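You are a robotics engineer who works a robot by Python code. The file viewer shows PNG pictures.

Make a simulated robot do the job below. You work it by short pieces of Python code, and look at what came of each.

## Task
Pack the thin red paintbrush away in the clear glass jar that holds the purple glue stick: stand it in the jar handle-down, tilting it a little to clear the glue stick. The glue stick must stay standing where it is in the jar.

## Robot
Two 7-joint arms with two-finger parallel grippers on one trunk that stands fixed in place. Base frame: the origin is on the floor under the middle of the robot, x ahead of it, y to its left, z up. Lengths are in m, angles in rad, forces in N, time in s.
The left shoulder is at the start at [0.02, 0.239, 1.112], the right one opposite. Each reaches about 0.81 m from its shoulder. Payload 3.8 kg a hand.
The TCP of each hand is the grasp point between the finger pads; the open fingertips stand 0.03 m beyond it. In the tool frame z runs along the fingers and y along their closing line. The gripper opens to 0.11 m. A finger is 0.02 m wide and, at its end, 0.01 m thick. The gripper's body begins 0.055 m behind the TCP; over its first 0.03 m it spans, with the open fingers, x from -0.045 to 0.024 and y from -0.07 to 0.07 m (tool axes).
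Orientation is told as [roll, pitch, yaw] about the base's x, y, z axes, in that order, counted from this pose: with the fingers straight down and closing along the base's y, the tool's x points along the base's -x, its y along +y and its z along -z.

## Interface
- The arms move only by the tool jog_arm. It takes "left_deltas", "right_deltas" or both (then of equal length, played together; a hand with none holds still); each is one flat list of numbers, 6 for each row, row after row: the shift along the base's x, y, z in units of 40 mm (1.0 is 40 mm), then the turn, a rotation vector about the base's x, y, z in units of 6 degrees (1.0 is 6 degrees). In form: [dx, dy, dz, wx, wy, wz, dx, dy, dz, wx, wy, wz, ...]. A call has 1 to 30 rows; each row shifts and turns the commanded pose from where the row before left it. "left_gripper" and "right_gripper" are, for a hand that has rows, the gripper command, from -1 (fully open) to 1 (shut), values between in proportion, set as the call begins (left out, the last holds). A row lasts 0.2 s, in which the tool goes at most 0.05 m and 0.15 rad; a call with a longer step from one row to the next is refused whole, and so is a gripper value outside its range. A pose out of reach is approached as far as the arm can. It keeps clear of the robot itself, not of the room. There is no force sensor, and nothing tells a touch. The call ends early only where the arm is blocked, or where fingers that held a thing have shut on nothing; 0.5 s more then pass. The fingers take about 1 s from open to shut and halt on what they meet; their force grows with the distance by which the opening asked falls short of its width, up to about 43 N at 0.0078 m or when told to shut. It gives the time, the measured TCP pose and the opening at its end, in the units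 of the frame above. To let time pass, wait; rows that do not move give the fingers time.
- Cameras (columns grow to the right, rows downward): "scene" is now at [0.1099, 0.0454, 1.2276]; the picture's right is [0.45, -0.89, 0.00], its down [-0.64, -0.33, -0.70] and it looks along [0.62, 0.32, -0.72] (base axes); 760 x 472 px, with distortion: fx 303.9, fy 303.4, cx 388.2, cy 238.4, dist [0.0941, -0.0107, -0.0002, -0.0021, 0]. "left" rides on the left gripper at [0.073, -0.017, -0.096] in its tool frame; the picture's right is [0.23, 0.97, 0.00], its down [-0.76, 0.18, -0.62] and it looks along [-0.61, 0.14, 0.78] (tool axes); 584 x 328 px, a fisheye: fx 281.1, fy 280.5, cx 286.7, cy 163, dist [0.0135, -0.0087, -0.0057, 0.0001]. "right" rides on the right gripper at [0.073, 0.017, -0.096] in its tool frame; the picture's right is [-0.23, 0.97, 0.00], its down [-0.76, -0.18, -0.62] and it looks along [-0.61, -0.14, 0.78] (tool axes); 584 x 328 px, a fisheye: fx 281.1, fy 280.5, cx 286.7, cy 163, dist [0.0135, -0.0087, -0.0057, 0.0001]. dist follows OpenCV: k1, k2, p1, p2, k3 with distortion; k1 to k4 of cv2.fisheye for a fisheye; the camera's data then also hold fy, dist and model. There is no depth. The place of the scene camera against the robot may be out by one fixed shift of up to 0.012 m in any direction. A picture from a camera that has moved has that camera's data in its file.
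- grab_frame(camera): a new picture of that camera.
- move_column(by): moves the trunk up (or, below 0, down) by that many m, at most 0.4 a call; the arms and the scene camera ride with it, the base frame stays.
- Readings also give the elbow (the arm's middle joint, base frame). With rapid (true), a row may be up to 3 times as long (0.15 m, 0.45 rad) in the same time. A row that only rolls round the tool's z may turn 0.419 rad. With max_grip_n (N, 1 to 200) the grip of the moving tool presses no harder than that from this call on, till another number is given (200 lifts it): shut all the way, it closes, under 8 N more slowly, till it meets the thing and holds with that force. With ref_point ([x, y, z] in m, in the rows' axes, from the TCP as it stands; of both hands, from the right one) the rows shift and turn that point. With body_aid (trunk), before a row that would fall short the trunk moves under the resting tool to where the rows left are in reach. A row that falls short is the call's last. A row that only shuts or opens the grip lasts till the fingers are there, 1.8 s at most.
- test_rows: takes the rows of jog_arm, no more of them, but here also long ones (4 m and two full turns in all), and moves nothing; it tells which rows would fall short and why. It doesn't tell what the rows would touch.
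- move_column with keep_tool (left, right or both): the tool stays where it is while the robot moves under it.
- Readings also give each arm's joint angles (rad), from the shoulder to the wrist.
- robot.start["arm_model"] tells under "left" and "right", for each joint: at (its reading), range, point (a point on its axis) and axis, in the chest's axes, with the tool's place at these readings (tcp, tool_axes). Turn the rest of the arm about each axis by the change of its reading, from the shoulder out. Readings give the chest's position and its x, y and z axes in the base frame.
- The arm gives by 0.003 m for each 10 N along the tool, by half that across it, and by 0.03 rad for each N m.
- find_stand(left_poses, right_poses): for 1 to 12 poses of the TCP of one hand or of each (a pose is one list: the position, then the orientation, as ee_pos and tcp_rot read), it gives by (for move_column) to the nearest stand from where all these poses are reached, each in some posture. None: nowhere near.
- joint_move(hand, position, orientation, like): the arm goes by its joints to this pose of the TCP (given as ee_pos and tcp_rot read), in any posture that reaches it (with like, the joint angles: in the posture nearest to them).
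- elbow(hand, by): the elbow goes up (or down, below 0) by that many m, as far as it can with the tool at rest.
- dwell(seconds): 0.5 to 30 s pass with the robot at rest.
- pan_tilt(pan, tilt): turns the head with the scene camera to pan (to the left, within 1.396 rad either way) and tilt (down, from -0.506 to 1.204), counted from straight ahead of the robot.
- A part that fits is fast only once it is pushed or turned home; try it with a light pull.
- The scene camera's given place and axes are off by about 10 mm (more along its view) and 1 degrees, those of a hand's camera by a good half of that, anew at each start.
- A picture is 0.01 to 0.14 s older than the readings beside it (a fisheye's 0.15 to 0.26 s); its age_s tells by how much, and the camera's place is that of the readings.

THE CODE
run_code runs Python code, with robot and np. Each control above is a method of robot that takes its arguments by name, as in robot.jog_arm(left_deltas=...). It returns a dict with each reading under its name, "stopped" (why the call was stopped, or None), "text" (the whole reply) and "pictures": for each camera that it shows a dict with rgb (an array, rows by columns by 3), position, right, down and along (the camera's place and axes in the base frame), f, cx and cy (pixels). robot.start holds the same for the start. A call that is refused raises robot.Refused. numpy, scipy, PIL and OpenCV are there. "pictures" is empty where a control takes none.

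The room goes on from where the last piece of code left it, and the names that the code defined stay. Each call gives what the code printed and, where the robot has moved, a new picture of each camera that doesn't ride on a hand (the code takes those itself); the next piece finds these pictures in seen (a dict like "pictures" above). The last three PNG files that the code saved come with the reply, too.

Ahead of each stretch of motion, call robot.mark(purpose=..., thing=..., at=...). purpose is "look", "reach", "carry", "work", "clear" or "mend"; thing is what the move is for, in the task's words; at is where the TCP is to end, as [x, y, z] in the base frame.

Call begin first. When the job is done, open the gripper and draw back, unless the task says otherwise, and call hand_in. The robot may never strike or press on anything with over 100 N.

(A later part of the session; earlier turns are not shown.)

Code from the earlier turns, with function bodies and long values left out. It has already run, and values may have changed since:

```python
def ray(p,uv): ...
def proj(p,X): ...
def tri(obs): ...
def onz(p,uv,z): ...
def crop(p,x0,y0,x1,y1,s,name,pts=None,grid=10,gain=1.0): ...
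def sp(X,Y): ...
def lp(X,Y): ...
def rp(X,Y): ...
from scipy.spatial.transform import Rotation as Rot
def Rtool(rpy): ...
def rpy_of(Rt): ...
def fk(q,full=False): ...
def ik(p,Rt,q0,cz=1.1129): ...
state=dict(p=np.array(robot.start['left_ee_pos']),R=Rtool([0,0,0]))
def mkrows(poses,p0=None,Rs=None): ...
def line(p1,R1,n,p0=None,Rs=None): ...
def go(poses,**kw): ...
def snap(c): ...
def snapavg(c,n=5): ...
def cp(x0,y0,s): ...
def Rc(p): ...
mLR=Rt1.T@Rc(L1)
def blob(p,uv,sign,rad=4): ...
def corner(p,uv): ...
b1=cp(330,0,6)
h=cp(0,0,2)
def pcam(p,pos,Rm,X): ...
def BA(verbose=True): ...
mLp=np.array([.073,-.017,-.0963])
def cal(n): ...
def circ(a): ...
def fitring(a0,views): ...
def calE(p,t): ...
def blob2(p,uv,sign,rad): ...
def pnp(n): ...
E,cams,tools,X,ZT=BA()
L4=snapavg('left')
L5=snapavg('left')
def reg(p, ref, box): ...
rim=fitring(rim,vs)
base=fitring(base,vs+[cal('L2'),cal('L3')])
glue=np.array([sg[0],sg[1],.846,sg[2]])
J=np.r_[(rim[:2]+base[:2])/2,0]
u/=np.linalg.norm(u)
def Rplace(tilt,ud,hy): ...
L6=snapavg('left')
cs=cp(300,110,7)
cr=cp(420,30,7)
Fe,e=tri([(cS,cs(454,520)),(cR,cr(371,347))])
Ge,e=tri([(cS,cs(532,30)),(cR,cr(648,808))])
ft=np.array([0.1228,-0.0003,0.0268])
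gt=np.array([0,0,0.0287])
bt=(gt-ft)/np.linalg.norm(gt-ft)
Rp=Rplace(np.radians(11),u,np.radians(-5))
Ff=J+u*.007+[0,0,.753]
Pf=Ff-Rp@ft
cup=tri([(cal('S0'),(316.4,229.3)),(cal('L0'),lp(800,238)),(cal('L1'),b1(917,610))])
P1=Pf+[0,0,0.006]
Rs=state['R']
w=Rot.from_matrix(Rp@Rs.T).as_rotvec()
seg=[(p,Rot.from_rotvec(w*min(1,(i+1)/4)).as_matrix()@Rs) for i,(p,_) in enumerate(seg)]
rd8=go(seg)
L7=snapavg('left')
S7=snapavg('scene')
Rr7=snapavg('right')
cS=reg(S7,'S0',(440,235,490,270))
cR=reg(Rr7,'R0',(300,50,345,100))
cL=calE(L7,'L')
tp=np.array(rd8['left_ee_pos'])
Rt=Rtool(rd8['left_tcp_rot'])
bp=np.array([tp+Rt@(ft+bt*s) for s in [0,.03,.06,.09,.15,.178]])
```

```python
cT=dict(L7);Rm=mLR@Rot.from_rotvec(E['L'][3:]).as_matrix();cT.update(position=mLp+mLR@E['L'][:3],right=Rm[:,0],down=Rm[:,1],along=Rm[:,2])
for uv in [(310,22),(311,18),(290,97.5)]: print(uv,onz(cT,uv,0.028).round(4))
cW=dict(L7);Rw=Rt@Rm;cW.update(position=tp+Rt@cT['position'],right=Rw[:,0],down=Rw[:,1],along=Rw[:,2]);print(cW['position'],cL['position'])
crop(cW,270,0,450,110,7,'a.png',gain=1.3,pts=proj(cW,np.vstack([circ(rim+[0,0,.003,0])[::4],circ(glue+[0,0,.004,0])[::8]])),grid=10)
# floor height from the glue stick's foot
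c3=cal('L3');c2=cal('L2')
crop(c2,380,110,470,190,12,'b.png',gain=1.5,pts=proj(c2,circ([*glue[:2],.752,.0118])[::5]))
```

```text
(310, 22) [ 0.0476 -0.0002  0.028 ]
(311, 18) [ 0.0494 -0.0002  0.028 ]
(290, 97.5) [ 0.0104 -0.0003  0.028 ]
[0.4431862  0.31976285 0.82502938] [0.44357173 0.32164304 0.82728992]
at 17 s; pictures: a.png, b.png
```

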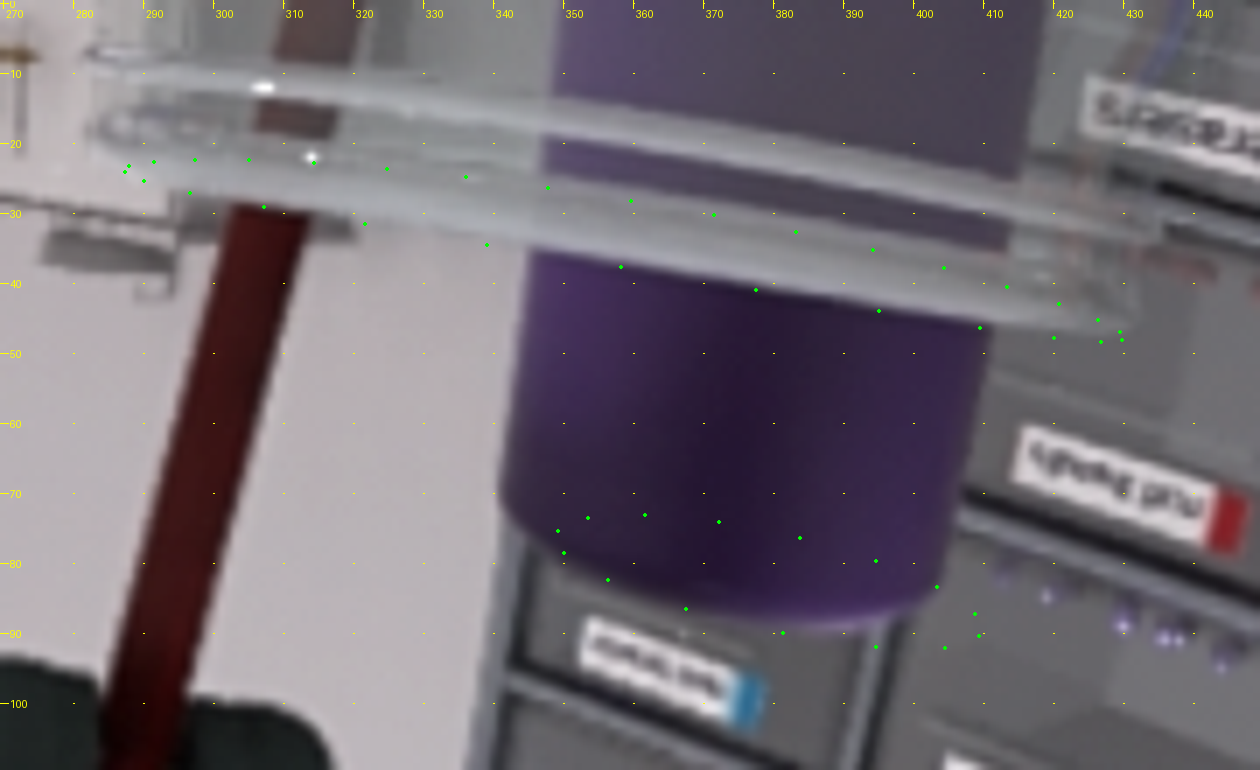

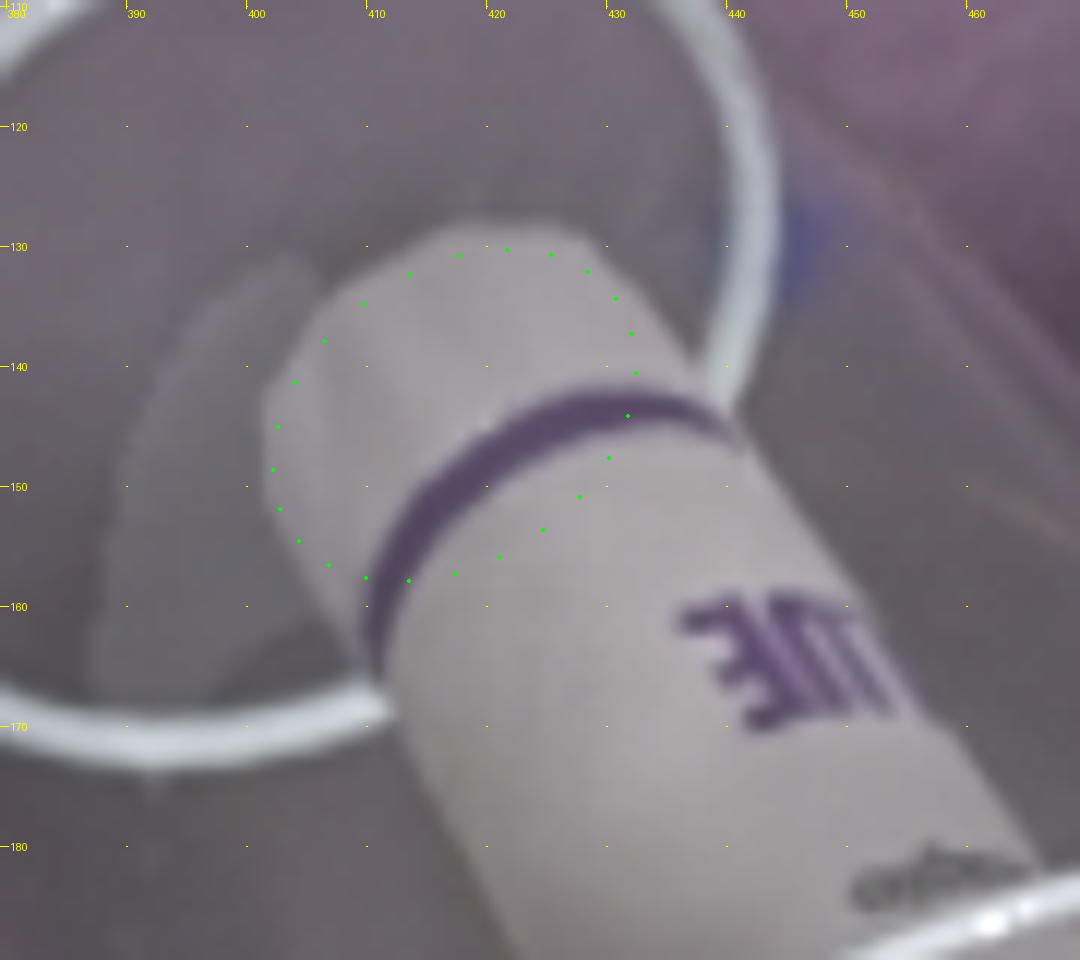

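```python
P2=state['p']+[0,0,-0.0038]+u*0.0007
robot.mark(purpose='carry',thing='thin red paintbrush',at=[float(x) for x in P2])
rd9=go(line(P2,Rp,2))
L8=snapavg('left',3)
robot.mark(purpose='clear',thing='thin red paintbrush',at=[float(x) for x in P2])
rd10=go([(P2,Rp)],left_gripper=0.4)
L9=snapavg('left');Rr9=snapavg('right')
crop(L8,180,0,460,160,4,'c.png',gain=1.3,grid=20)
crop(L9,180,0,460,220,4,'a.png',gain=1.3,grid=20)
crop(Rr9,420,30,520,130,10,'b.png',gain=1.7)
```

```text
stopped None cmd [0.545  0.3204 0.8789] [ 0.92  -1.387 -0.999]
  t 17.6
  left_ee_pos [0.5461, 0.3202, 0.8796]
  left_tcp_rot [0.906, -1.389, -0.987]
  left_opening 0.005
  left_joint angles [1.306, 1.11, -1.941, 1.902, -0.656, -0.885, 2.016]
  left_elbow [0.1793, 0.5138, 1.0573]
  chest position [0.0016, -0.0001, 1.1112]
  right_ee_pos [0.4554, 0.0643, 1.1075]
stopped None cmd [0.545  0.3204 0.8789] [ 0.92  -1.387 -0.999]
  t 18.4
  left_ee_pos [0.5461, 0.3202, 0.8796]
  left_tcp_rot [0.906, -1.389, -0.987]
  left_opening 0.0329
  left_joint angles [1.306, 1.11, -1.941, 1.902, -0.654, -0.885, 2.016]
  left_elbow [0.1793, 0.5138, 1.0573]
  chest position [0.0016, -0.0001, 1.1112]
  right_ee_pos [0.4554, 0.0643, 1.1075]
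at 18 s; pictures: scene, c.png, a.png, b.png
```

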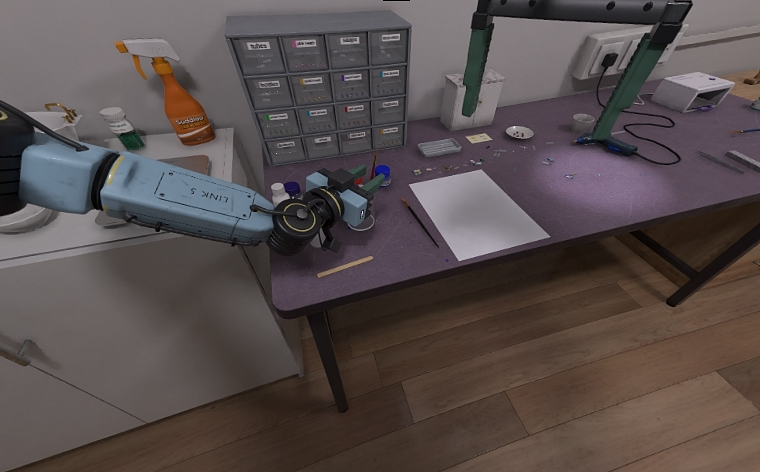

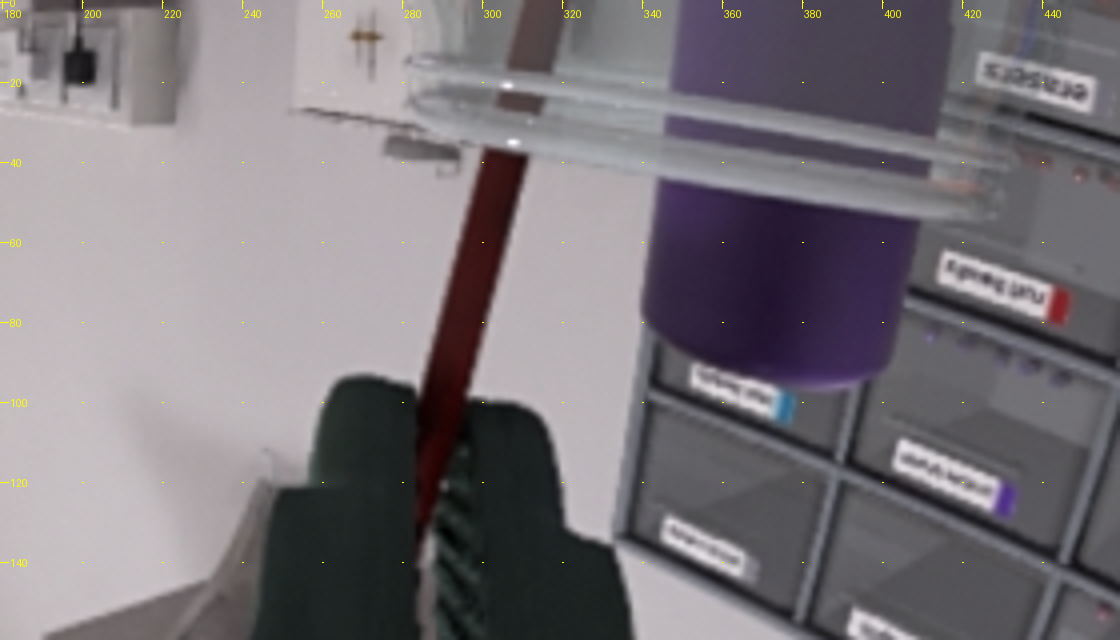

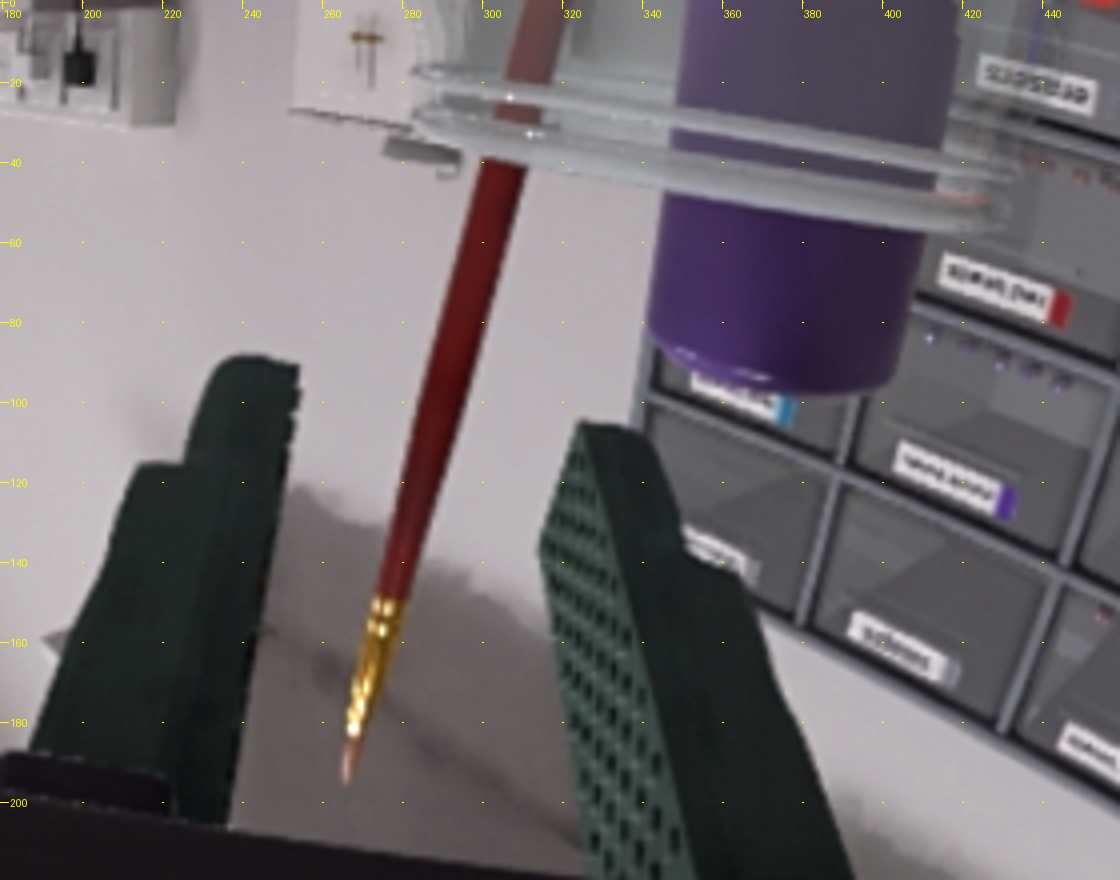

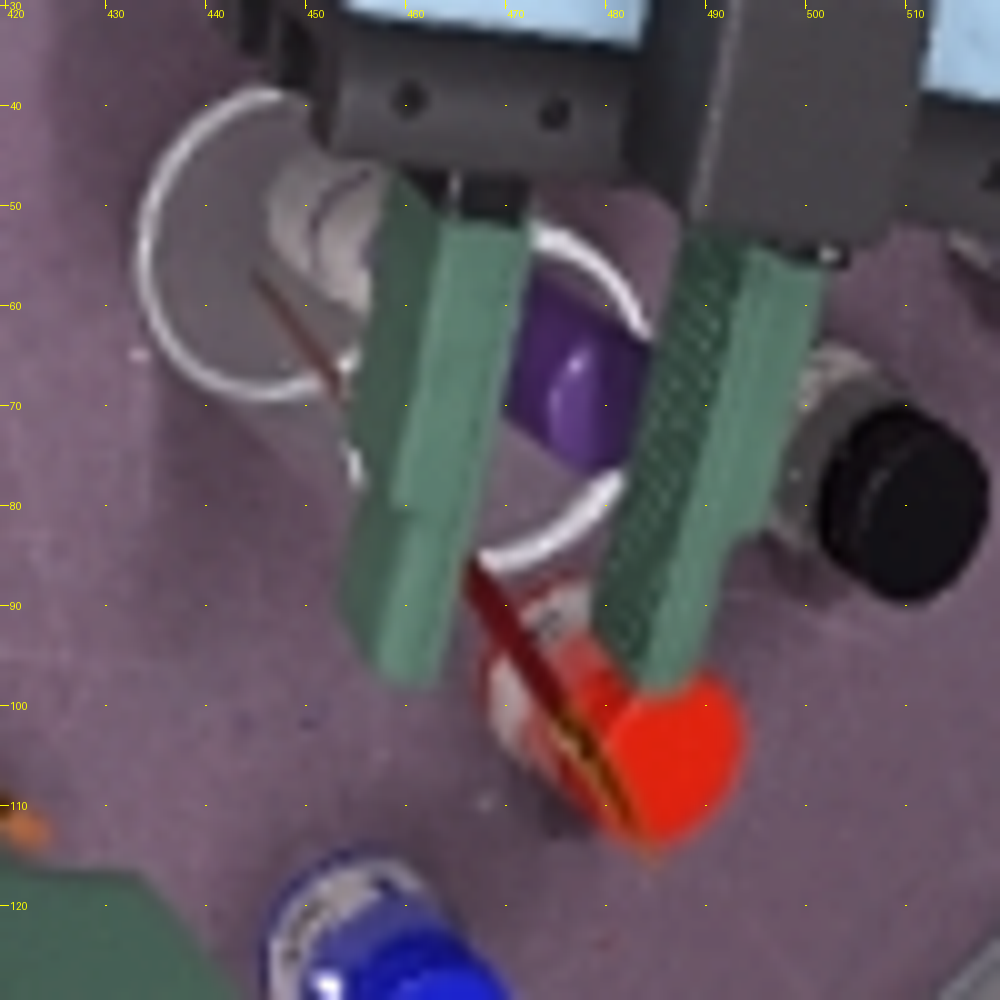

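```python
P3=state['p']+[-0.085,0.007,0.115]
seg=line(P3,Rp,8)
t=robot.test_rows(left_deltas=mkrows(seg))['text'];print(t)
if 'every row' in t:
    robot.mark(purpose='clear',thing='thin red paintbrush',at=[float(x) for x in P3])
    rd11=go(seg,left_gripper=-1)
    S10=snapavg('scene');Rr10=snapavg('right')
    import time;time.sleep(3)
    S11=snapavg('scene');Rr11=snapavg('right')
    cS=reg(S11,'S0',(440,235,490,270));cR=reg(Rr11,'R0',(300,50,345,100))
    ov=np.vstack([circ(rim)[::6],circ(base)[::6],circ(glue)[::12],circ([*glue[:2],.752,.012])[::12]])
    crop(cS,310,135,450,255,8,'c.png',gain=1.7,pts=proj(cS,ov))
    crop(cR,420,30,520,130,10,'b.png',gain=1.7,pts=proj(cR,ov))
    print('change',abs(Rr11['rgb'][50:125,435:495].astype(float)-Rr10['rgb'][50:125,435:495]).max())
```

```text
every row is in reach
stopped None cmd [0.46   0.3274 0.9939] [ 0.92  -1.387 -0.999]
  t 20.5
  left_ee_pos [0.459, 0.3271, 0.9938]
  left_tcp_rot [0.906, -1.385, -0.986]
  left_opening 0.11
  left_joint angles [1.47, 1.466, -1.847, 2.377, -0.346, -0.871, 1.655]
  left_elbow [0.0778, 0.5573, 1.0985]
  chest position [0.0016, -0.0001, 1.1112]
  right_ee_pos [0.4554, 0.0643, 1.1075]
S0 shift [-0.09 -0.12] 0.999
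R0 shift [-0.02  0.06] 1.0
change 2.0
at 20 s; pictures: scene, c.png, b.png
```

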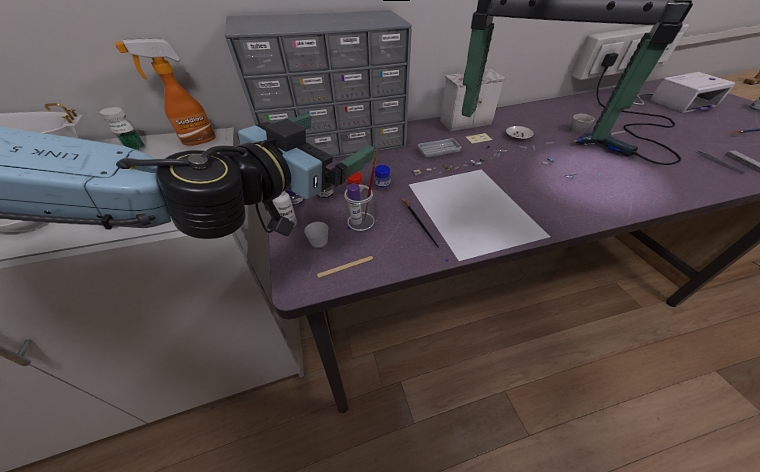

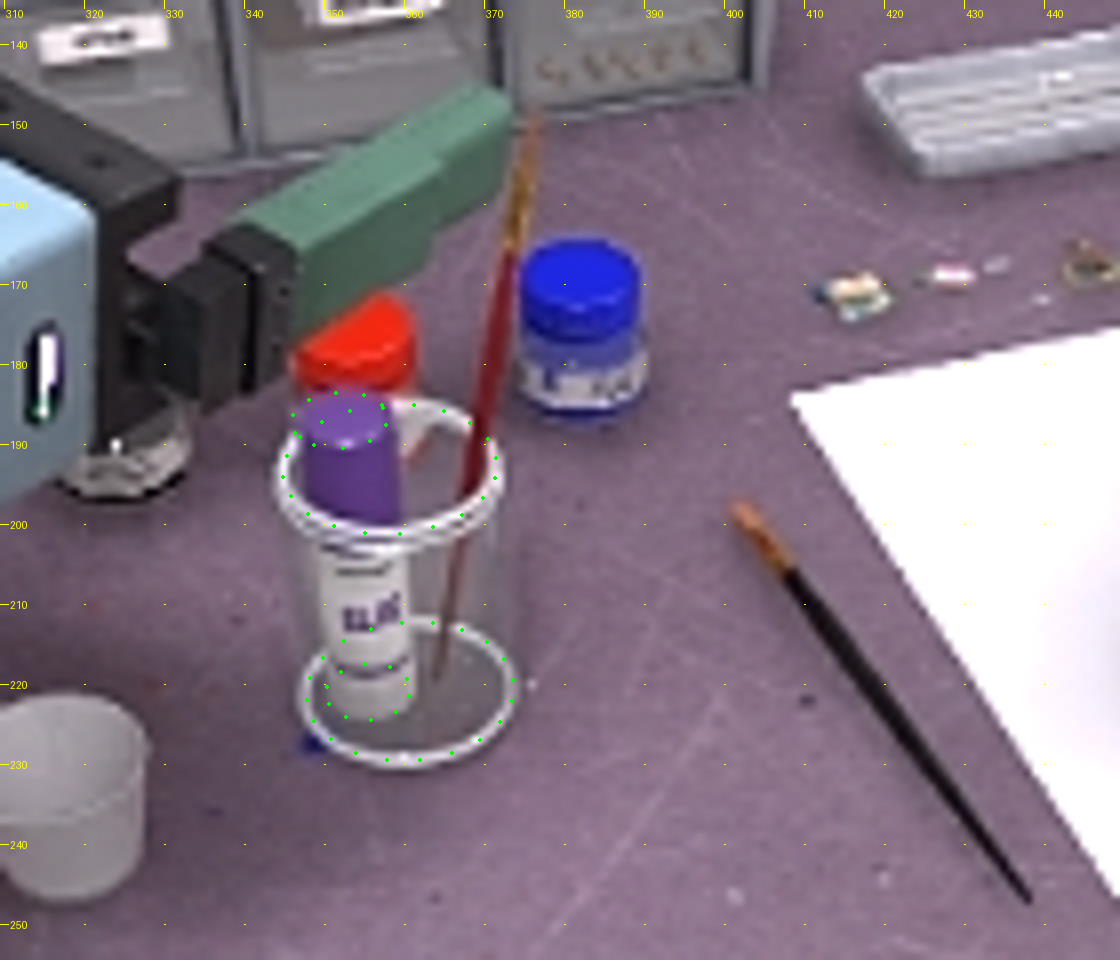

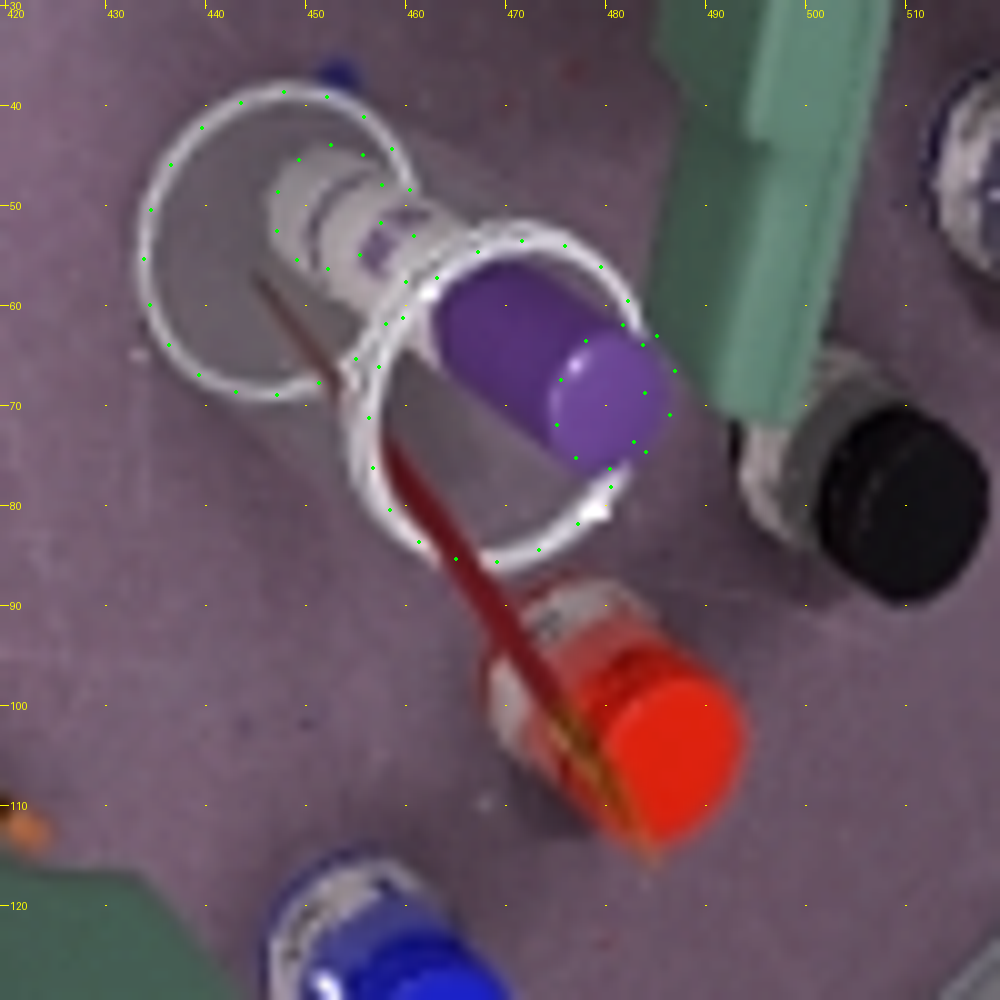

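```python
cs=cp(310,135,8);cr=cp(420,30,10)
A_,_=tri([(cS,cs(438,681)),(cR,cr(254,274))]);B_,_=tri([(cS,cs(538,113)),(cR,cr(660,872))])
d=B_-A_;print(A_,B_,np.linalg.norm(d),'tilt',np.degrees(np.arccos(d[2]/np.linalg.norm(d))),'gap to glue',np.linalg.norm(A_[:2]-glue[:2])-glue[3])
print('fingertips',[np.linalg.norm(state['p']+Rp@[.01,y,.03]-B_) for y in (-.055,.055)])
```

```text
[0.55844919 0.33574004 0.75428144] [0.5793446  0.30973091 0.927389  ] 0.17629327655364585 tilt 10.908870478574885 gap to glue 0.008159123433001136
fingertips [np.float64(0.11190572736242113), np.float64(0.12736159580065773)]
at 20 s; pictures: none, as the robot has not moved
```

Request:
hand_in()

```text
Handed in.
```

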